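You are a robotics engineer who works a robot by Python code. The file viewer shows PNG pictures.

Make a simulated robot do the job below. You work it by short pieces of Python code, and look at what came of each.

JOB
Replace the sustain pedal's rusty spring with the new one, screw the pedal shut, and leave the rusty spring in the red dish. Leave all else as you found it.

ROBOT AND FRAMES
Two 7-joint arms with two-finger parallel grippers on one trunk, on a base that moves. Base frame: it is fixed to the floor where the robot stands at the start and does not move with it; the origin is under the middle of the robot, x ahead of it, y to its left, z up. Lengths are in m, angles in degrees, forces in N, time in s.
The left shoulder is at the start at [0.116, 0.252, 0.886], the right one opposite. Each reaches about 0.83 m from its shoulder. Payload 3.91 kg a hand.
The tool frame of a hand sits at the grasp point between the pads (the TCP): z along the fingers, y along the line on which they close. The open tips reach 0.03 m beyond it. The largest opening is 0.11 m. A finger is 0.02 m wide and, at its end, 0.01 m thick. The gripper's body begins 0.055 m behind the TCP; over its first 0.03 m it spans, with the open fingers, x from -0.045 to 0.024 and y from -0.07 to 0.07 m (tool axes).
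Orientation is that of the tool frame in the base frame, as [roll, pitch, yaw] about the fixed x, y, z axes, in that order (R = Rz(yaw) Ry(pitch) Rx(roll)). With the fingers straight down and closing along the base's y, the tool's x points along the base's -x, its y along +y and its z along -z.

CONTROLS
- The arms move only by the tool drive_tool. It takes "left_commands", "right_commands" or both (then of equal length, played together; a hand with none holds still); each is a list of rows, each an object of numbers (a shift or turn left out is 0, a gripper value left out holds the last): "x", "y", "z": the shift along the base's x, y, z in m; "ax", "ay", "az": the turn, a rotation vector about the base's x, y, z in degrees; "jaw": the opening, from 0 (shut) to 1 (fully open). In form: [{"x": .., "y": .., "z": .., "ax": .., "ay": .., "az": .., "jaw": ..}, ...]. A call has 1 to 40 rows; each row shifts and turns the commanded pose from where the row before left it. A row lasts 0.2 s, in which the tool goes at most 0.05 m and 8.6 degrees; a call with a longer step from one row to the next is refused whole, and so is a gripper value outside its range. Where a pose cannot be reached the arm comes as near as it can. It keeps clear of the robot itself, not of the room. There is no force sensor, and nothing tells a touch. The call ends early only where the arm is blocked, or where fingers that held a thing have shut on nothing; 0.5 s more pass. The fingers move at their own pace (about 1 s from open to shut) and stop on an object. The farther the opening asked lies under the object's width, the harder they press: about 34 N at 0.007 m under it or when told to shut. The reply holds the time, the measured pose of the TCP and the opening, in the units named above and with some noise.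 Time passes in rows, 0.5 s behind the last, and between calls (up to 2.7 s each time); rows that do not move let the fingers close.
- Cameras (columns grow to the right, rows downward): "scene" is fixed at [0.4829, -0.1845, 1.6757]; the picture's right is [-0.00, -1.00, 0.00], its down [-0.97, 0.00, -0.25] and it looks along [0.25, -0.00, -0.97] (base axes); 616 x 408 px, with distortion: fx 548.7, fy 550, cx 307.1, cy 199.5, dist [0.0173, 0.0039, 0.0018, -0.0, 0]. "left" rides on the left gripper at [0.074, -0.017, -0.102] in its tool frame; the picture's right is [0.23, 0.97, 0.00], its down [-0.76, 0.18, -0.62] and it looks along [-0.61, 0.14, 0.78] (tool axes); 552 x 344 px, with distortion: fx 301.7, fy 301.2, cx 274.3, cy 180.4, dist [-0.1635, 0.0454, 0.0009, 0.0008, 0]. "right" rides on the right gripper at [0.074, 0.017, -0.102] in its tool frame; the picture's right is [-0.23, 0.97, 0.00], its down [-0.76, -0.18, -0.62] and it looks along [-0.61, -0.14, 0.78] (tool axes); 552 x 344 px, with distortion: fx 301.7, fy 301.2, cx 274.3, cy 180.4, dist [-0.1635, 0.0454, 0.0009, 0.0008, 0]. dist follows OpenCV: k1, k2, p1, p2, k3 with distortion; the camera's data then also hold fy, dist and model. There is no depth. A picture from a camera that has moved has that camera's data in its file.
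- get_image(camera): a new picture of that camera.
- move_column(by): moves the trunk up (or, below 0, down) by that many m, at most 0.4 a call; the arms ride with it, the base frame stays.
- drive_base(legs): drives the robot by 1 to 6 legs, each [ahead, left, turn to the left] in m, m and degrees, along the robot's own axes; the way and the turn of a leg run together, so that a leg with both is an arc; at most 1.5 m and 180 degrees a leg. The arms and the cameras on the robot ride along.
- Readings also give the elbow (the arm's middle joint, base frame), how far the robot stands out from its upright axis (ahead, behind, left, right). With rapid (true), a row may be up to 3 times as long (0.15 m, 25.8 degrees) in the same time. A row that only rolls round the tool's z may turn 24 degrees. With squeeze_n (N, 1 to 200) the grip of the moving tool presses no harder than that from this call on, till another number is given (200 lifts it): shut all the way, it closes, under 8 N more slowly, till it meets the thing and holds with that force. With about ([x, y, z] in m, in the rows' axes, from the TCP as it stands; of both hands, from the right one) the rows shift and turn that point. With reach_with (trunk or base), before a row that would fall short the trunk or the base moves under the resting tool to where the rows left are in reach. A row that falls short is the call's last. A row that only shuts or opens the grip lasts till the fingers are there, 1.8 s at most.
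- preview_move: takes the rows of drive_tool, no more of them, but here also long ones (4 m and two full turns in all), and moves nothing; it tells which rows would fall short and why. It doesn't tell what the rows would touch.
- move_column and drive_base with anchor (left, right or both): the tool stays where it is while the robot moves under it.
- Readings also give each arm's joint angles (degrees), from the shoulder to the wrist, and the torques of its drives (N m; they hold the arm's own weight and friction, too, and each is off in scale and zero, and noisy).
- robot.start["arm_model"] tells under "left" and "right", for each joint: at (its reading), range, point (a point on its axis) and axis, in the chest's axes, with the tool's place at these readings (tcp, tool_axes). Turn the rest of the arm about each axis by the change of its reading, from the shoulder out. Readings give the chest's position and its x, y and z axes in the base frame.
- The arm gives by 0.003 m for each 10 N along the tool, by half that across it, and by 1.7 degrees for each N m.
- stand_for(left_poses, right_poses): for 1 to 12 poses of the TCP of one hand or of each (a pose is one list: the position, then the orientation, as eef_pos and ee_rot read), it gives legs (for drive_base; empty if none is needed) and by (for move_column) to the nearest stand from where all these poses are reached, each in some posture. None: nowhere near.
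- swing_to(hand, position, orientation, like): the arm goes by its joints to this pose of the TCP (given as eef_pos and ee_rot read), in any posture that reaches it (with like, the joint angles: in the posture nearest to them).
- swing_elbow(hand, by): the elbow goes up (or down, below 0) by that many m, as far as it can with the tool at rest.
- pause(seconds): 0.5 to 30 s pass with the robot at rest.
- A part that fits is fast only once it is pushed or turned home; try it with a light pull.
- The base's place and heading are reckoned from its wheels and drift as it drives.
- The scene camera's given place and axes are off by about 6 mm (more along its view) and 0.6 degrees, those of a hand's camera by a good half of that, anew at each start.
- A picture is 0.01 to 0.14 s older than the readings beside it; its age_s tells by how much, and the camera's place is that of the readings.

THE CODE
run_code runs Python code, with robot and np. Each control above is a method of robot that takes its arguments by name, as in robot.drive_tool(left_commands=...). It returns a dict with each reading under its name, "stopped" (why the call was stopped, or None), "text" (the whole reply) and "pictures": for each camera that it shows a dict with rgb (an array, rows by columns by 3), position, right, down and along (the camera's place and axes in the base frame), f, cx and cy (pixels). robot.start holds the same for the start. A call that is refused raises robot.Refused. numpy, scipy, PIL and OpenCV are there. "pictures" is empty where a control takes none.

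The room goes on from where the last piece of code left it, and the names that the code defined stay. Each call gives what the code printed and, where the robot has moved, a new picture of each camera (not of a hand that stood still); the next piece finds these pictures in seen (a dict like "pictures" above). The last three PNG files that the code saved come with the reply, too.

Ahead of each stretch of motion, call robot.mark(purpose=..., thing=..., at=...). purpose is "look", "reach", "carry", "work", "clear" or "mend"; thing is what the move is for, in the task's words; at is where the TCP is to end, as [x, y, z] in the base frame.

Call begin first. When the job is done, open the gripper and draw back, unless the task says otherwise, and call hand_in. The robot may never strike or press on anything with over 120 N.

Request:
begin()

```text
The code runs in /workdir/runs/start0.
time: 0.0
left_eef_pos: [0.4291, -0.055, 1.0363]
left_ee_rot: [-180.0, 0.0, -179.9]
left_gripper_width: 0.1101
left_joint angles: [166.3, -1.8, -70.5, 71.4, -60.0, 115.2, -93.8]
left_joint torques: [14.05, 4.45, 5.47, -1.45, -0.07, 0.07, 0.11]
left_elbow: [0.3851, 0.2111, 1.0806]
right_eef_pos: [0.385, -0.4047, 1.0193]
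right_ee_rot: [180.0, 0.1, -179.9]
right_gripper_width: 0.1099
right_joint angles: [47.1, 124.5, 28.0, 102.8, 133.7, -109.1, 27.9]
right_joint torques: [7.48, 14.31, 4.88, -3.61, 0.2, -0.13, -0.03]
right_elbow: [0.123, -0.5179, 1.0873]
trunk travel left (down, up): [-0.15, 0.364]
robot x, y, heading: [-0.0006, 0.0003, -0.0]
stands out: [0.481, 0.324, 0.313, 0.598]
chest position: [0.1011, -0.0001, 0.8995]
chest axes: [[0.7437, 0.0, -0.6685], [0.0, 1.0, 0.0], [0.6685, 0.0, 0.7437]]
at 0 s; pictures: scene, right, left
```

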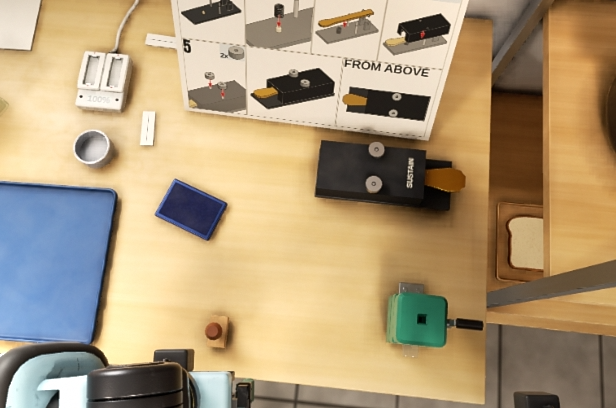

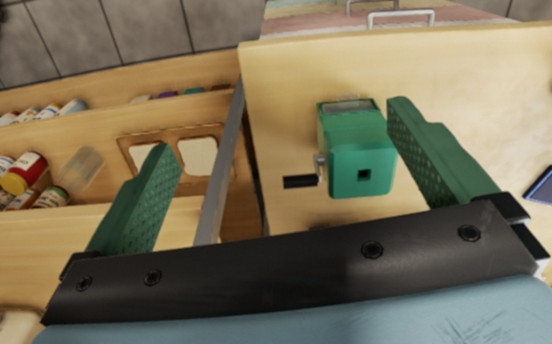

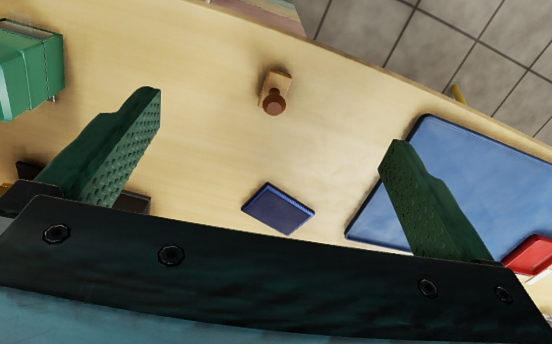

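```python
import cv2, os
from PIL import Image
print(robot.start.keys())
print(robot.start['text'])
for k,v in robot.start['pictures'].items():
    print(k,{a:(b if a!='rgb' else b.shape) for a,b in v.items()})
print(robot.start['arm_model'])
def save(p,name,box=None,s=2):
    im=p['rgb'] if isinstance(p,dict) else p
    im=np.asarray(im).astype(np.uint8)
    if box: im=im[box[1]:box[3],box[0]:box[2]]
    im=cv2.resize(im,None,fx=s,fy=s,interpolation=cv2.INTER_CUBIC)
    Image.fromarray(im).save(name)
P=robot.start['pictures']
save(P['scene'],'s.png',s=2.5)
save(P['scene'],'s2.png',(160,0,480,230),s=4.5)
save(P['left'],'l.png',s=2.5)
```

```text
dict_keys(['stopped', 'text', 'time', 'left_eef_pos', 'left_ee_rot', 'left_gripper_width', 'left_joint angles', 'left_joint torques', 'left_elbow', 'right_eef_pos', 'right_ee_rot', 'right_gripper_width', 'right_joint angles', 'right_joint torques', 'right_elbow', 'trunk travel left (down, up)', 'robot x, y, heading', 'stands out', 'chest position', 'chest axes', 'pictures', 'arm_model'])
time: 0.0
left_eef_pos: [0.4291, -0.055, 1.0363]
left_ee_rot: [-180.0, 0.0, -179.9]
left_gripper_width: 0.1101
left_joint angles: [166.3, -1.8, -70.5, 71.4, -60.0, 115.2, -93.8]
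left_joint torques: [14.05, 4.45, 5.47, -1.45, -0.07, 0.07, 0.11]
left_elbow: [0.3851, 0.2111, 1.0806]
right_eef_pos: [0.385, -0.4047, 1.0193]
right_ee_rot: [180.0, 0.1, -179.9]
right_gripper_width: 0.1099
right_joint angles: [47.1, 124.5, 28.0, 102.8, 133.7, -109.1, 27.9]
right_joint torques: [7.48, 14.31, 4.88, -3.61, 0.2, -0.13, -0.03]
right_elbow: [0.123, -0.5179, 1.0873]
trunk travel left (down, up): [-0.15, 0.364]
robot x, y, heading: [-0.0006, 0.0003, -0.0]
stands out: [0.481, 0.324, 0.313, 0.598]
chest position: [0.1011, -0.0001, 0.8995]
chest axes: [[0.7437, 0.0, -0.6685], [0.0, 1.0, 0.0], [0.6685, 0.0, 0.7437]]
scene {'position': array([ 0.4829, -0.1845,  1.6757]), 'right': array([-0.0047, -1.    ,  0.    ]), 'down': array([-0.9681,  0.0046, -0.2506]), 'along': array([ 0.2506, -0.0012, -0.9681]), 'f': 548.7, 'cx': 307.1, 'cy': 199.5, 'fy': 550.0, 'dist': array([ 0.0173,  0.0039,  0.0018, -0.    ,  0.    ]), 'model': 'radial', 'age_s': 0.021, 'rgb': (408, 616, 3)}
right {'position': array([ 0.311 , -0.3866,  1.1198]), 'right': array([ 2.278e-01,  9.737e-01, -4.000e-04]), 'down': array([ 0.7619, -0.178 ,  0.6228]), 'along': array([ 0.6062, -0.1422, -0.7824]), 'f': 301.7, 'cx': 274.3, 'cy': 180.4, 'fy': 301.2, 'dist': array([-0.1635,  0.0454,  0.0009,  0.0008,  0.    ]), 'model': 'radial', 'age_s': 0.025, 'rgb': (344, 552, 3)}
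left {'position': array([ 0.3553, -0.0733,  1.1401]), 'right': array([-2.299e-01,  9.732e-01,  4.000e-04]), 'down': array([0.7608, 0.1795, 0.6237]), 'along': array([ 0.6069,  0.1437, -0.7817]), 'f': 301.7, 'cx': 274.3, 'cy': 180.4, 'fy': 301.2, 'dist': array([-0.1635,  0.0454,  0.0009,  0.0008,  0.    ]), 'model': 'radial', 'age_s': 0.019, 'rgb': (344, 552, 3)}
{'left': {'at': [166.34, -1.79, -70.5, 71.4, -60.03, 115.16, -93.84], 'range': [[-66.0, 170.0], [-23.0, 147.0], [-147.0, 147.0], [2.0, 144.0], [-164.0, 164.0], [-115.0, 115.0], [-172.0, 172.0]], 'point': [[0.02, 0.182, 0.0], [0.02, 0.252, 0.0], [0.0436, 0.2489, 0.097], [0.0886, 0.2133, 0.3247], [0.075, 0.1327, 0.387], [0.0252, -0.0559, 0.4617], [0.0619, -0.0559, 0.4208]], 'axis': [[0.0, -1.0, 0.0], [-0.9717, 0.0, 0.2362], [-0.236, 0.0312, -0.9712], [0.9135, -0.3336, -0.2327], [0.2387, 0.9029, -0.3574], [0.7417, 0.068, 0.6672], [-0.6688, 0.0002, 0.7434]], 'slides': [False, False, False, False, False, False, False], 'tcp': [0.1522, -0.0559, 0.3204], 'tool_axes': [[-0.7434, -0.001, -0.6688], [-0.0006, 1.0, -0.0008], [0.6688, -0.0002, -0.7434]]}, 'right': {'at': [47.09, 124.46, 28.04, 102.82, 133.69, -109.14, 27.9], 'range': [[-66.0, 170.0], [-23.0, 147.0], [-147.0, 147.0], [2.0, 144.0], [-164.0, 164.0], [-115.0, 115.0], [-172.0, 172.0]], 'point': [[0.02, -0.182, 0.0], [0.02, -0.252, 0.0], [-0.0214, -0.3343, 0.0385], [-0.1084, -0.5184, 0.1555], [-0.079, -0.4973, 0.2517], [0.0048, -0.4049, 0.4193], [0.0416, -0.4049, 0.3784]], 'axis': [[0.0, -1.0, 0.0], [-0.6809, 0.0, -0.7324], [-0.4144, -0.8245, 0.3853], [-0.8531, 0.4994, 0.1511], [0.4011, 0.4423, 0.8022], [0.348, -0.8836, 0.3133], [0.669, 0.0, -0.7432]], 'slides': [False, False, False, False, False, False, False], 'tcp': [0.1319, -0.4049, 0.2781], 'tool_axes': [[-0.7432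, -0.0004, -0.669], [-0.0003, 1.0, -0.0002], [0.669, 0.0, -0.7432]]}}
at 0 s; pictures: s.png, s2.png, l.png
```

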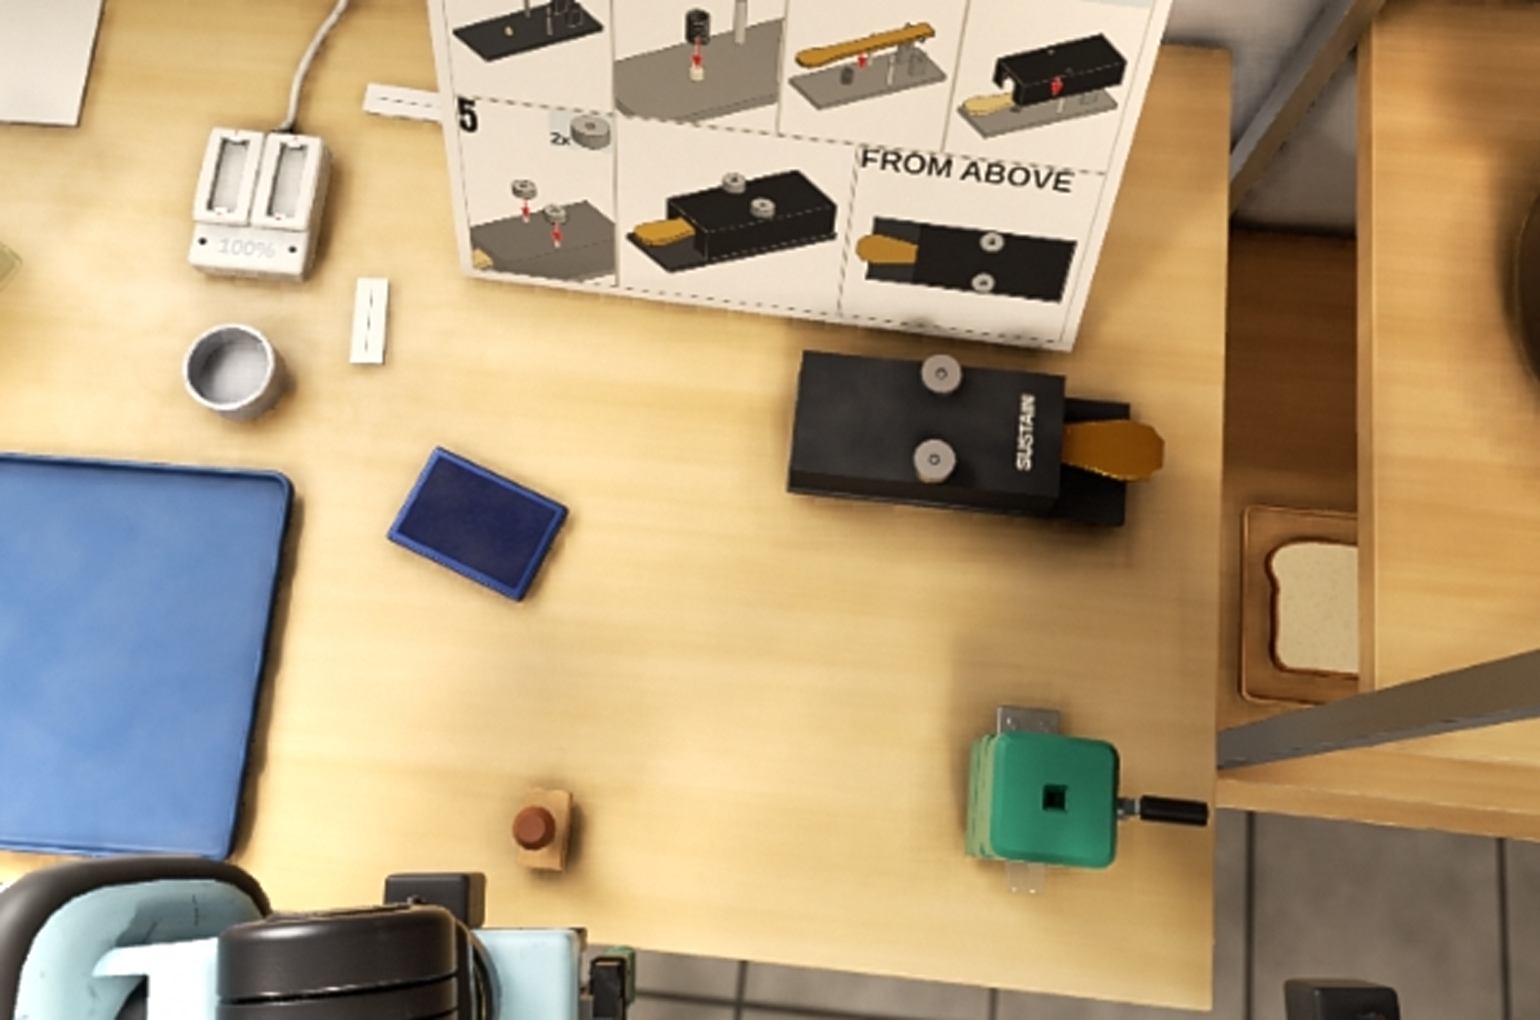

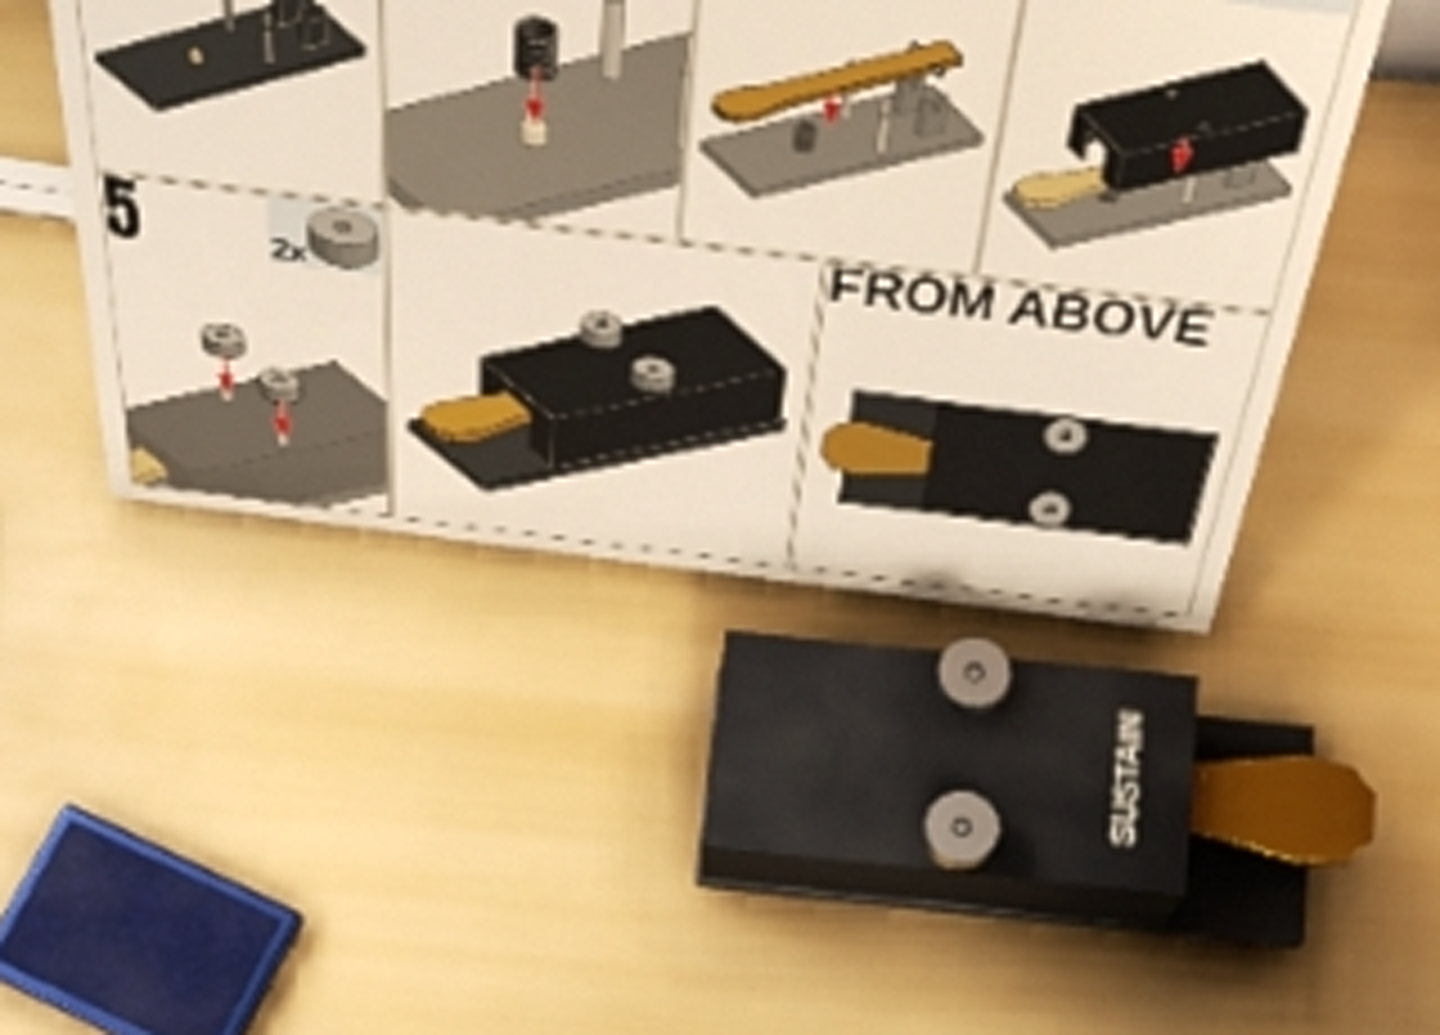

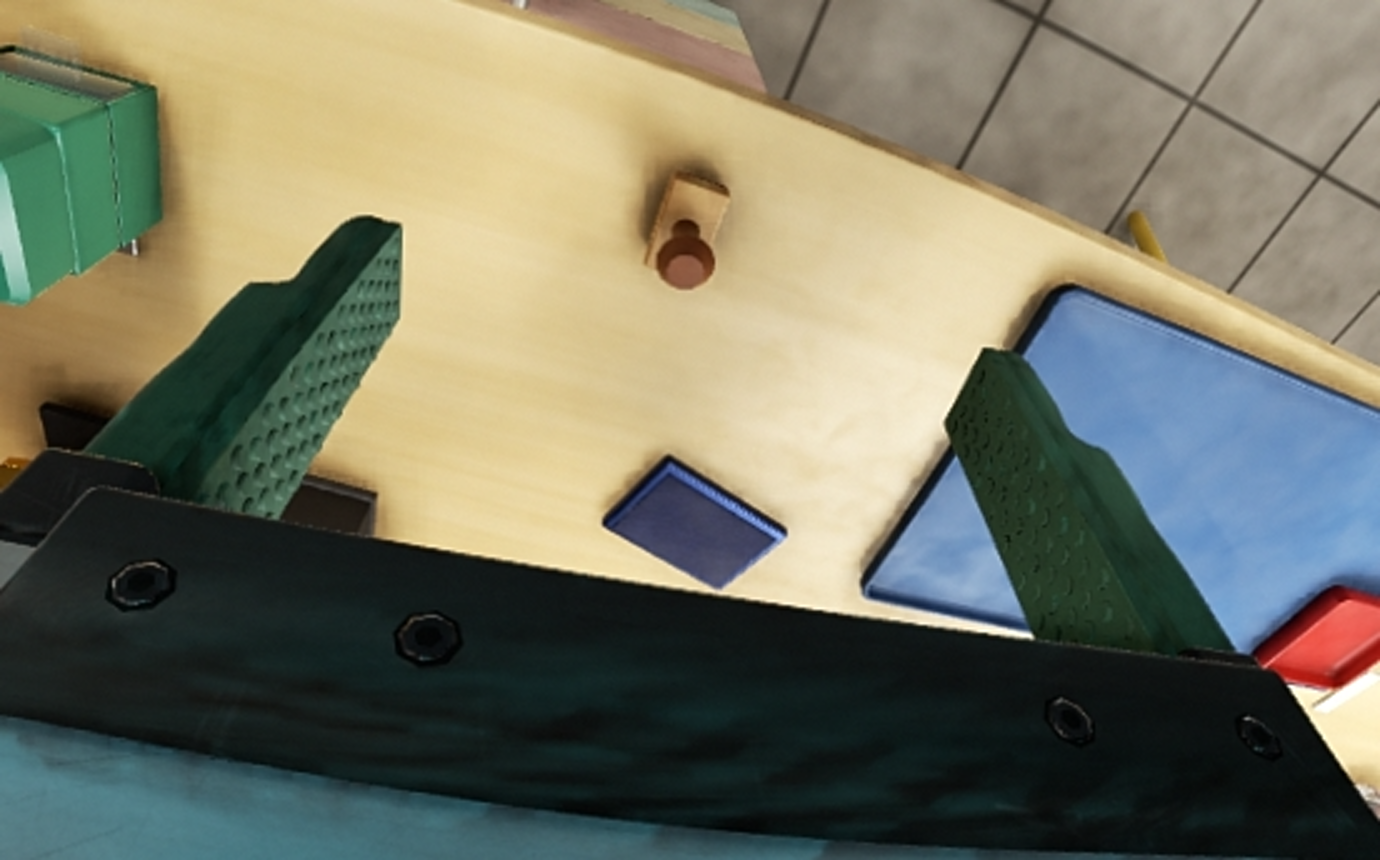

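```python
from scipy.spatial.transform import Rotation as Rot
def K(p): return np.array([[p['f'],0,p['cx']],[0,p.get('fy',p['f']),p['cy']],[0,0,1.]])
def Rc(p):
    M=np.array([p['right'],p['down'],p['along']]).T
    u,s,vt=np.linalg.svd(M); return u@vt
def ray(p,uv):
    n=cv2.undistortPointsIter(np.array([[uv]],float),K(p),np.array(p['dist'],float),None,None,(cv2.TERM_CRITERIA_COUNT|cv2.TERM_CRITERIA_EPS,100,1e-9))[0,0]
    d=Rc(p)@np.array([n[0],n[1],1]); return np.array(p['position'],float),d/np.linalg.norm(d)
def onz(p,uv,z):
    o,d=ray(p,uv); return o+d*(z-o[2])/d[2]
def proj(p,X):
    X=np.atleast_2d(np.array(X,float)); Xc=(X-p['position'])@Rc(p)
    uv,_=cv2.projectPoints(Xc,np.zeros(3),np.zeros(3),K(p),np.array(p['dist'],float)); return uv[:,0]
def tri(obs):
    A=np.zeros((3,3));b=np.zeros(3);rs=[]
    for p,uv in obs:
        o,d=ray(p,uv);M=np.eye(3)-np.outer(d,d);A+=M;b+=M@o;rs.append((o,M))
    X=np.linalg.solve(A,b); return X,[round(float(np.linalg.norm(M@(X-o))),4) for o,M in rs]
np.set_printoptions(precision=4,suppress=True)
S,L,Rr=P['scene'],P['left'],P['right']
print('stamp top',tri([(S,(533/2.5,826/2.5)),(L,(685/2.5,268/2.5))]))
print('pad c',tri([(S,(520/2.5,600/2.5)),(L,(669/2.5,457/2.5))]))
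print('pad c',tri([(S,(568/2.5,510/2.5)),(L,(604/2.5,524/2.5))]))
print('pad c',tri([(S,(388/2.5,537/2.5)),(L,(787/2.5,533/2.5))]))
print('tray c',tri([(S,(290/2.5,475/2.5)),(L,(863/2.5,592/2.5))]))
print('sharp hole',tri([(S,(1055/2.5,798/2.5)),(Rr,(363.5,175))]))
print('table corner',tri([(S,(1211/2.5,1008/2.5)),(Rr,(239,46))]))
save(Rr,'r.png',s=2.5)
```

```text
stamp top (array([ 0.5013, -0.0403,  0.8149]), [0.0013, 0.0013])
pad c (array([ 0.6484, -0.0172,  0.7712]), [0.0026, 0.0026])
pad c (array([ 0.7083, -0.0483,  0.7788]), [0.0027, 0.0027])
pad c (array([0.6898, 0.0726, 0.778 ]), [0.0035, 0.0035])
tray c (array([0.731 , 0.1418, 0.7826]), [0.0054, 0.0054])
sharp hole (array([ 0.512 , -0.3437,  0.8809]), [0.0037, 0.0037])
table corner (array([ 0.3885, -0.4521,  0.7676]), [0.0074, 0.0074])
at 0 s; pictures: r.png
```

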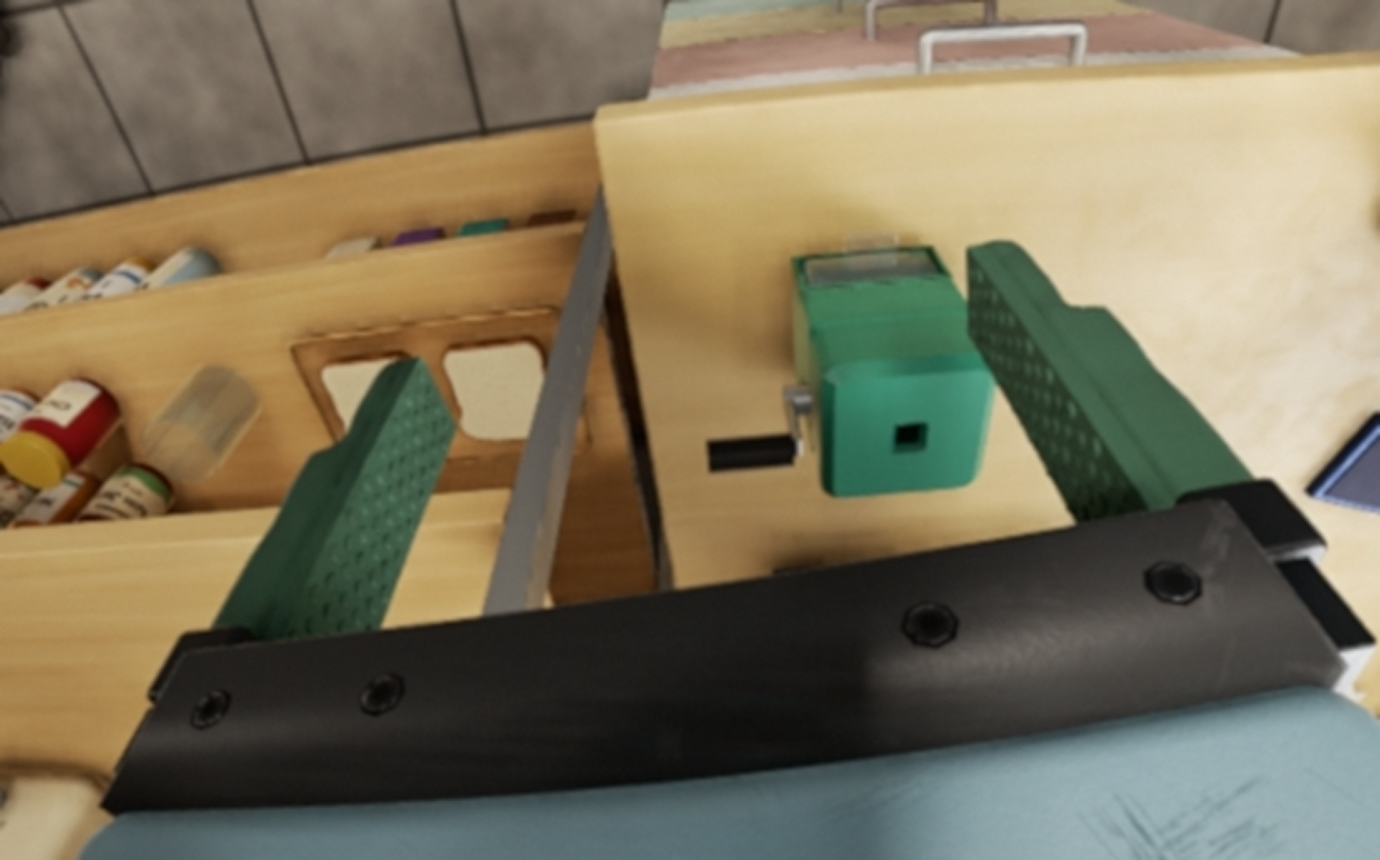

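```python
def avg(cam,n=6):
    ps=[robot.get_image(camera=cam)['pictures'][cam] for i in range(n)]
    p=dict(ps[-1]); p['rgb']=np.mean([q['rgb'].astype(float) for q in ps],0).round().astype(np.uint8)
    for k in ['position','right','down','along']: p[k]=np.mean([q[k] for q in ps],0)
    return p
S0=avg('scene',8); L0=avg('left',4); R0=avg('right',4)
def z2(x,y): return (160+x/4.5,y/4.5)
for n,uv,z in [('nut far',z2(974,673),.83),('nut near',z2(962,827),.83),('cov fl',z2(726,632),.815),('cov fr',z2(1197,677),.815),('cov nr',z2(1184,893),.815),('cov nl',z2(703,843),.815),('base nl',z2(697,885),.76),('base nr',z2(1302,946),.76),('base fr',z2(1313,729),.766),('tip',z2(1376,812),.8),('sheet l',z2(115,492),.76),('sheet r',z2(1208,632),.76),('cup',(92,147),.81),('tray nr',(92,343),.765),('table fr',(492,20),.76)]:
    print(n,onz(S0,uv,z))
print('dish',onz(L0,(535,255),.77),onz(L0,(535,235),.775),onz(L0,(502,263),.775),onz(L0,(535,275),.775))
print('tray',onz(L0,(427,114),.765),onz(L0,(345,237),.765),onz(L0,(551,165),.765))
save(S0,'s2.png',(160,0,480,140),s=5)
save(S0,'s3.png',(300,120,480,230),s=8)
save(L0,'l.png',(400,100,552,344),s=5)
print(robot.get_image(camera='scene')['text'])
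```

```text
nut far [ 0.7852 -0.299   0.83  ]
nut near [ 0.7273 -0.2926  0.83  ]
cov fl [ 0.8071 -0.2098  0.815 ]
cov fr [ 0.7887 -0.383   0.815 ]
cov nr [ 0.7066 -0.3735  0.815 ]
cov nl [ 0.7261 -0.2005  0.815 ]
base nl [ 0.7249 -0.1991  0.76  ]
base nr [ 0.7    -0.4292  0.76  ]
base fr [ 0.7846 -0.4379  0.766 ]
tip [ 0.7411 -0.4493  0.8   ]
sheet l [0.8883 0.0322 0.76  ]
sheet r [ 0.8269 -0.4012  0.76  ]
cup [0.7991 0.1725 0.81  ]
tray nr [0.4842 0.1594 0.765 ]
table fr [ 1.066  -0.5344  0.76  ]
dish [0.7181 0.6266 0.77  ] [0.6554 0.5578 0.775 ] [0.7534 0.5514 0.775 ] [0.7814 0.6878 0.775 ]
tray [0.4799 0.1777 0.765 ] [0.7499 0.1582 0.765 ] [0.5027 0.4538 0.765 ]
taken
at 0 s; pictures: s2.png, s3.png, l.png
```

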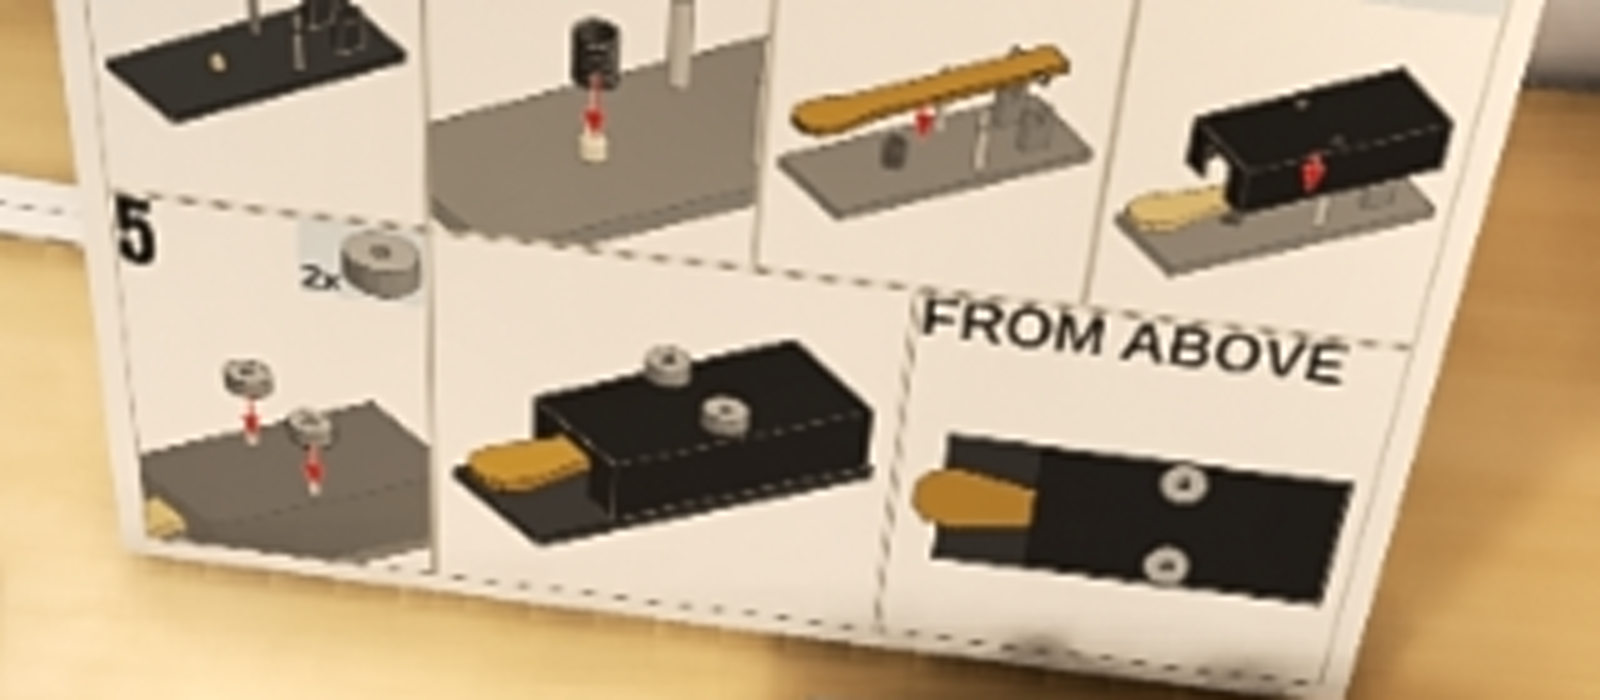

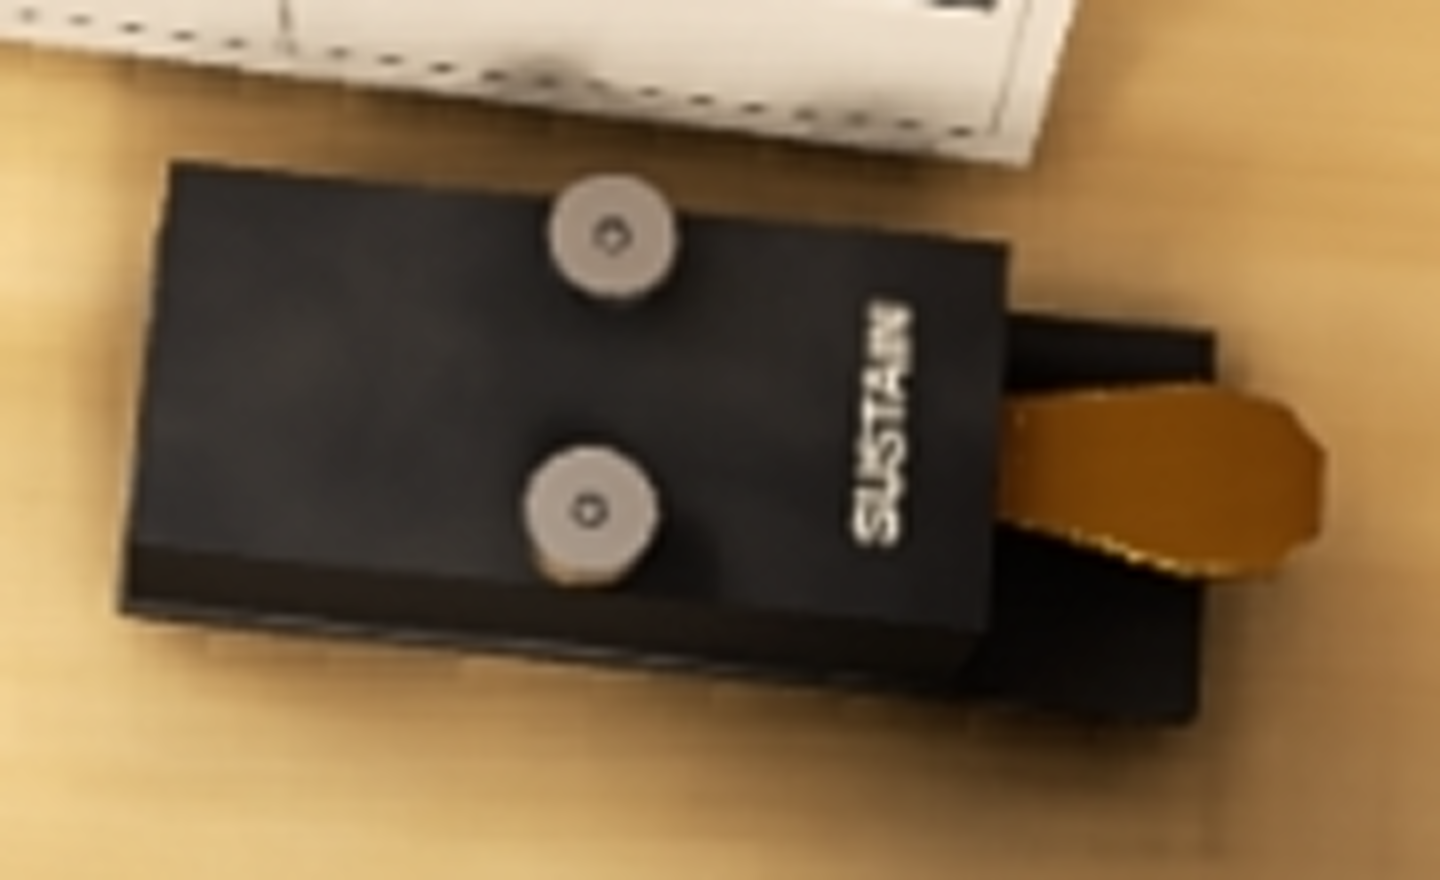

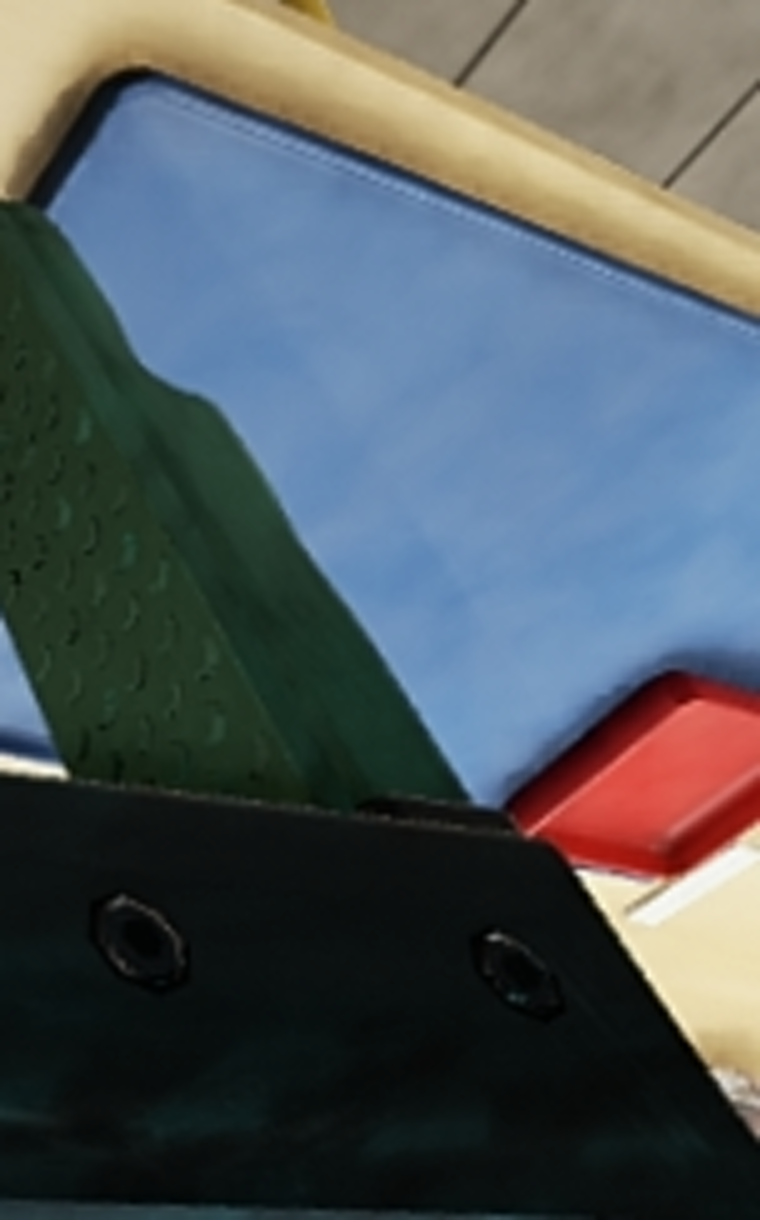

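```python
def plane(p,a,b):
    o,d1=ray(p,a);o,d2=ray(p,b);n=np.cross(d1,d2);n/=np.linalg.norm(n);return n,n@o
n1,c1=plane(S0,(160+128/5,548/5),(160+52/5,0)); n2,c2=plane(S0,(160+1345/5,700/5),(160+1548/5,0))
d=np.cross(n1,n2);d/=np.linalg.norm(d);print('sheet dir',d)
n1,c1=plane(S0,(488,300),(615,272)); n2,c2=plane(R0,(236,95),(207,243))
d=np.cross(n1,n2);d/=np.linalg.norm(d);print('post dir',d)
for z in [.6,.8,1.0]: print(np.linalg.solve(np.array([n1,n2,[0,0,1]]),[c1,c2,z]))
print('shelf corner',tri([(S0,(545,277)),(R0,(203,197))]))
print(robot.stand_for(right_poses=[[0.785,-0.299,0.85,180,0,180],[0.785,-0.299,0.95,180,0,180],[0.745,-0.42,0.82,180,0,90],[0.6,-0.2,0.79,180,0,180]]))
print(robot.stand_for(right_poses=[[0.785,-0.299,0.85,180,0,180],[0.785,-0.299,0.95,180,0,180],[0.745,-0.42,0.82,180,0,90]],left_poses=[[0.76,-0.23,0.82,180,0,90]]))
print(robot.stand_for(left_poses=[[0.75,-0.36,0.8,180,0,90],[0.75,-0.36,0.9,180,0,90]]))
print(robot.preview_move(right_commands=[dict(x=0.34,y=0.11,z=-0.1),dict(x=0.06,z=-0.07)])['text'])
```

```text
sheet dir [-0.4671  0.0562 -0.8824]
post dir [-0.0095  0.0314  0.9995]
[ 0.5604 -0.5339  0.6   ]
[ 0.5585 -0.5276  0.8   ]
[ 0.5566 -0.5213  1.    ]
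shelf corner (array([ 0.5845, -0.5676,  0.7766]), [0.004, 0.004])
{'stopped': None, 'text': 'legs: [[0.15, 0.0, 0.0], [0.0, 0.0, 15.0]]\nby: 0.1', 'legs': [[0.15, 0.0, 0.0], [0.0, 0.0, 15.0]], 'by': 0.1, 'pictures': {}}
{'stopped': None, 'text': 'legs: None\nby: None', 'legs': None, 'by': None, 'pictures': {}}
{'stopped': None, 'text': 'legs: [[0.15, -0.075, 0.0], [0.0, 0.0, -60.0]]\nby: 0.0', 'legs': [[0.15, -0.075, 0.0], [0.0, 0.0, -60.0]], 'by': 0.0, 'pictures': {}}
right hand would fall short: row 1, 2 (row 1: joint 2 at its end (1 is at the shoulder); short by 0.077 m and 0.0 degrees; no clear posture reaches the last pose from here; it does with the base 0.1 m ahead and 0.0 to the left; it does with the tool turned by [0.0, -30.0, 0.0] degrees about the base axes; with reach_with the robot looks for a place from which the rows are in reach)
at 0 s; pictures: scene
```

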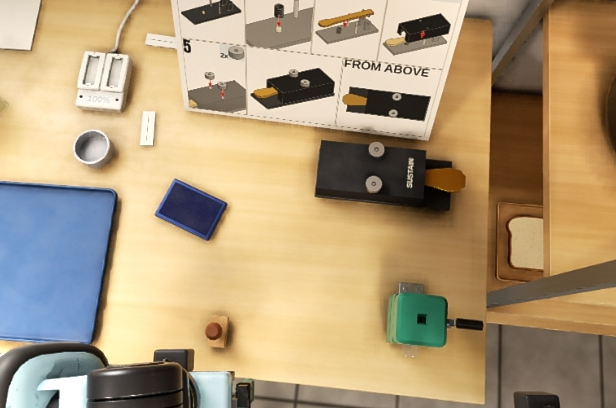

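```python
from scipy.optimize import least_squares
AM=robot.start['arm_model']
def fk(h,q,cp,ca):
    m=AM[h];R=np.eye(3);t=np.zeros(3);pts=[]
    for i in range(7):
        a=np.array(m['axis'][i]);a=a/np.linalg.norm(a);p=np.array(m['point'][i])
        pts.append(R@p+t)
        Ri=Rot.from_rotvec(a*np.radians(q[i]-m['at'][i])).as_matrix()
        t=t+R@(p-Ri@p);R=R@Ri
    C=np.array(ca).T
    return C@(R@np.array(m['tcp'])+t)+cp, C@R@np.array(m['tool_axes']).T,[C@p+cp for p in pts]
st=robot.start
cp0=np.array(st['chest position']);ca0=np.array(st['chest axes'])
print(fk('left',st['left_joint angles'],cp0,ca0)[:2])
def Rd(yaw): return Rot.from_euler('xyz',[180,0,yaw],degrees=True).as_matrix()
def iks(h,pos,R,cp,ca,n=25):
    rg=np.array(AM[h]['range']);out=[];rs=np.random.RandomState(0)
    for k in range(n):
        q0=rg[:,0]+(rg[:,1]-rg[:,0])*rs.uniform(.1,.9,7)
        def f(q):
            p,Rq,_=fk(h,q,cp,ca);return np.r_[(p-pos)*100,Rot.from_matrix(Rq@R.T).as_rotvec()*20]
        s=least_squares(f,q0,bounds=(rg[:,0],rg[:,1]),max_nfev=40)
        if s.cost<1e-3:
            out.append((np.min(np.minimum(s.x-rg[:,0],rg[:,1]-s.x)[:6]),s.x.round(0),fk(h,s.x,cp,ca)[2][3]))
    out.sort(key=lambda a:-a[0]);return out
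cp=cp0+[0.13,0.2,0]
Rh=Rot.from_euler('x',-65,degrees=True).as_matrix()@Rd(90)
print(Rh)
for n,h,p,R in [('pick','right',[.754,-.325,.805],Rd(84)),('pickup','right',[.754,-.325,.9],Rd(84)),('nut','right',[.6,.32,.86],Rd(180)),('nutup','right',[.6,.32,.92],Rd(180)),('cov','right',[.6,-.1,.8],Rd(84)),('hold','left',[.57,.41,.8],Rh),('peg','left',[.57,.25,.81],Rd(90)),('dish','left',[.72,.6,.85],Rd(180))]:
    o=iks(h,np.array(p),R,cp,ca0,12);print(n,len(o));[print('  ',a) for a in o[:2]]
print(robot.stand_for(right_poses=[[.754,-.325,.805,180,0,84],[.754,-.325,.9,180,0,84],[.6,.32,.92,180,0,180]],left_poses=[[.72,.6,.85,180,0,180],[.57,.25,.81,180,0,90],[.57,.41,.8]+list(Rot.from_matrix(Rh).as_euler('xyz',degrees=True))]))
```

```text
(array([ 0.4284, -0.0559,  1.0358]), array([[-1.    , -0.0013, -0.0008],
       [-0.0013,  1.    ,  0.0006],
       [ 0.0008,  0.0006, -1.    ]]))
[[ 0.      1.      0.    ]
 [ 0.4226  0.     -0.9063]
 [-0.9063  0.     -0.4226]]
pick 9
   (np.float64(14.302566723742984), array([-10., 133.,  35.,  59., -56.,  83., -87.]), array([ 0.4485, -0.2851,  1.0139]))
   (np.float64(13.494435026779598), array([ -9., 134.,  32.,  59., -54.,  82., -87.]), array([ 0.4491, -0.2824,  1.0177]))
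pickup 6
   (np.float64(11.660366016306753), array([ 154.,    4.,   91.,   47., -108., -103.,   43.]), array([ 0.5515, -0.1062,  1.0101]))
   (np.float64(6.695112414248953), array([ 149.,    5.,   80.,   47.,  -97., -108.,   42.]), array([ 0.5586, -0.108 ,  0.9901]))
nut 3
   (np.float64(13.037867519993384), array([ 148.,   -8.,  -79.,   77.,  103., -102.,   88.]), array([0.558 , 0.0224, 0.9795]))
   (np.float64(4.106444018899808), array([ 139.,  -10.,  -69.,   77.,   93., -111.,   89.]), array([0.5644, 0.0342, 0.939 ]))
nutup 3
   (np.float64(7.406842963744296), array([ 153.,  -10.,  -74.,   69.,  106., -108.,   85.]), array([0.5445, 0.0336, 1.0092]))
   (np.float64(0.3109416196442254), array([ 147.,  -12.,  -65.,   69.,   97., -115.,   86.]), array([0.5521, 0.0449, 0.9785]))
cov 5
   (np.float64(23.868719845688986), array([-10., 118.,  64., 120., 109., -89., 150.]), array([ 0.3971, -0.3326,  0.9868]))
   (np.float64(14.079301020841399), array([ 16., 133.,  29., 120., -58.,  69., -40.]), array([ 0.3738, -0.286 ,  1.0876]))
hold 6
   (np.float64(18.950491512834716), array([ 17., 122.,   8., 125.,  11.,  44.,  68.]), array([0.3502, 0.7305, 1.0383]))
   (np.float64(18.949321300718495), array([ 74.,  71., -24., 125., -50.,  62., 127.]), array([0.3333, 0.7618, 0.797 ]))
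peg 2
   (np.float64(7.65272600180721), array([ 133.,   21.,  -71.,  114.,  100., -107.,    5.]), array([0.5669, 0.5432, 0.9036]))
   (np.float64(3.1864450513443217), array([ 129.,   19.,  -66.,  114.,   97., -112.,    6.]), array([0.5695, 0.5353, 0.8823]))
dish 6
   (np.float64(20.22152337460271), array([ -11.,  127.,   61.,   83.,  -69.,   94., -155.]), array([0.4309, 0.7027, 1.0067]))
   (np.float64(18.299146603123518), array([  -6.,  129.,   53.,   83.,  -65.,   91., -157.]), array([0.4271, 0.6966, 1.0238]))
{'stopped': None, 'text': 'legs: [[0.225, 0.225, 0.0], [0.0, 0.0, 15.0]]\nby: 0.2', 'legs': [[0.225, 0.225, 0.0], [0.0, 0.0, 15.0]], 'by': 0.2, 'pictures': {}}
at 0 s; pictures: scene
```

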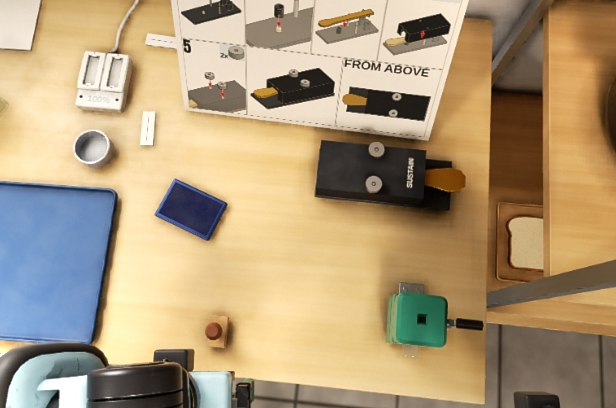

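```python
robot.mark(purpose='reach',thing='sustain pedal',at=[0.385,-0.405,1.27])
r=robot.move_column(by=0.25); print(r['text'])
L1=avg('left',4);R1=avg('right',4)
save(L1,'l.png',s=2.5);save(R1,'r.png',s=2.5)
```

```text
time: 3.6
left_eef_pos: [0.4279, -0.0567, 1.2841]
left_ee_rot: [-180.0, 0.0, -179.9]
left_gripper_width: 0.1101
left_joint angles: [151.9, -4.2, -76.1, 59.6, -62.7, 115.1, -105.5]
left_joint torques: [16.06, 4.39, 5.3, -2.09, -0.01, 0.13, 0.09]
left_elbow: [0.3285, 0.199, 1.3328]
right_eef_pos: [0.3849, -0.4044, 1.2666]
right_ee_rot: [179.9, 0.0, -179.9]
right_gripper_width: 0.1099
right_joint angles: [22.7, 130.6, 28.4, 94.4, 133.8, -104.3, 22.2]
right_joint torques: [10.89, 14.07, 5.28, -3.96, 0.32, -0.28, -0.08]
right_elbow: [0.1051, -0.493, 1.3598]
trunk travel left (down, up): [-0.4, 0.114]
robot x, y, heading: [-0.0005, 0.0003, -0.0]
stands out: [0.474, 0.291, 0.311, 0.574]
chest position: [0.0459, 0.0002, 1.145]
chest axes: [[0.8927, 0.0001, -0.4507], [0.0, 1.0, 0.0001], [0.4507, -0.0001, 0.8927]]
at 4 s; pictures: scene, right, left, l.png, r.png
```

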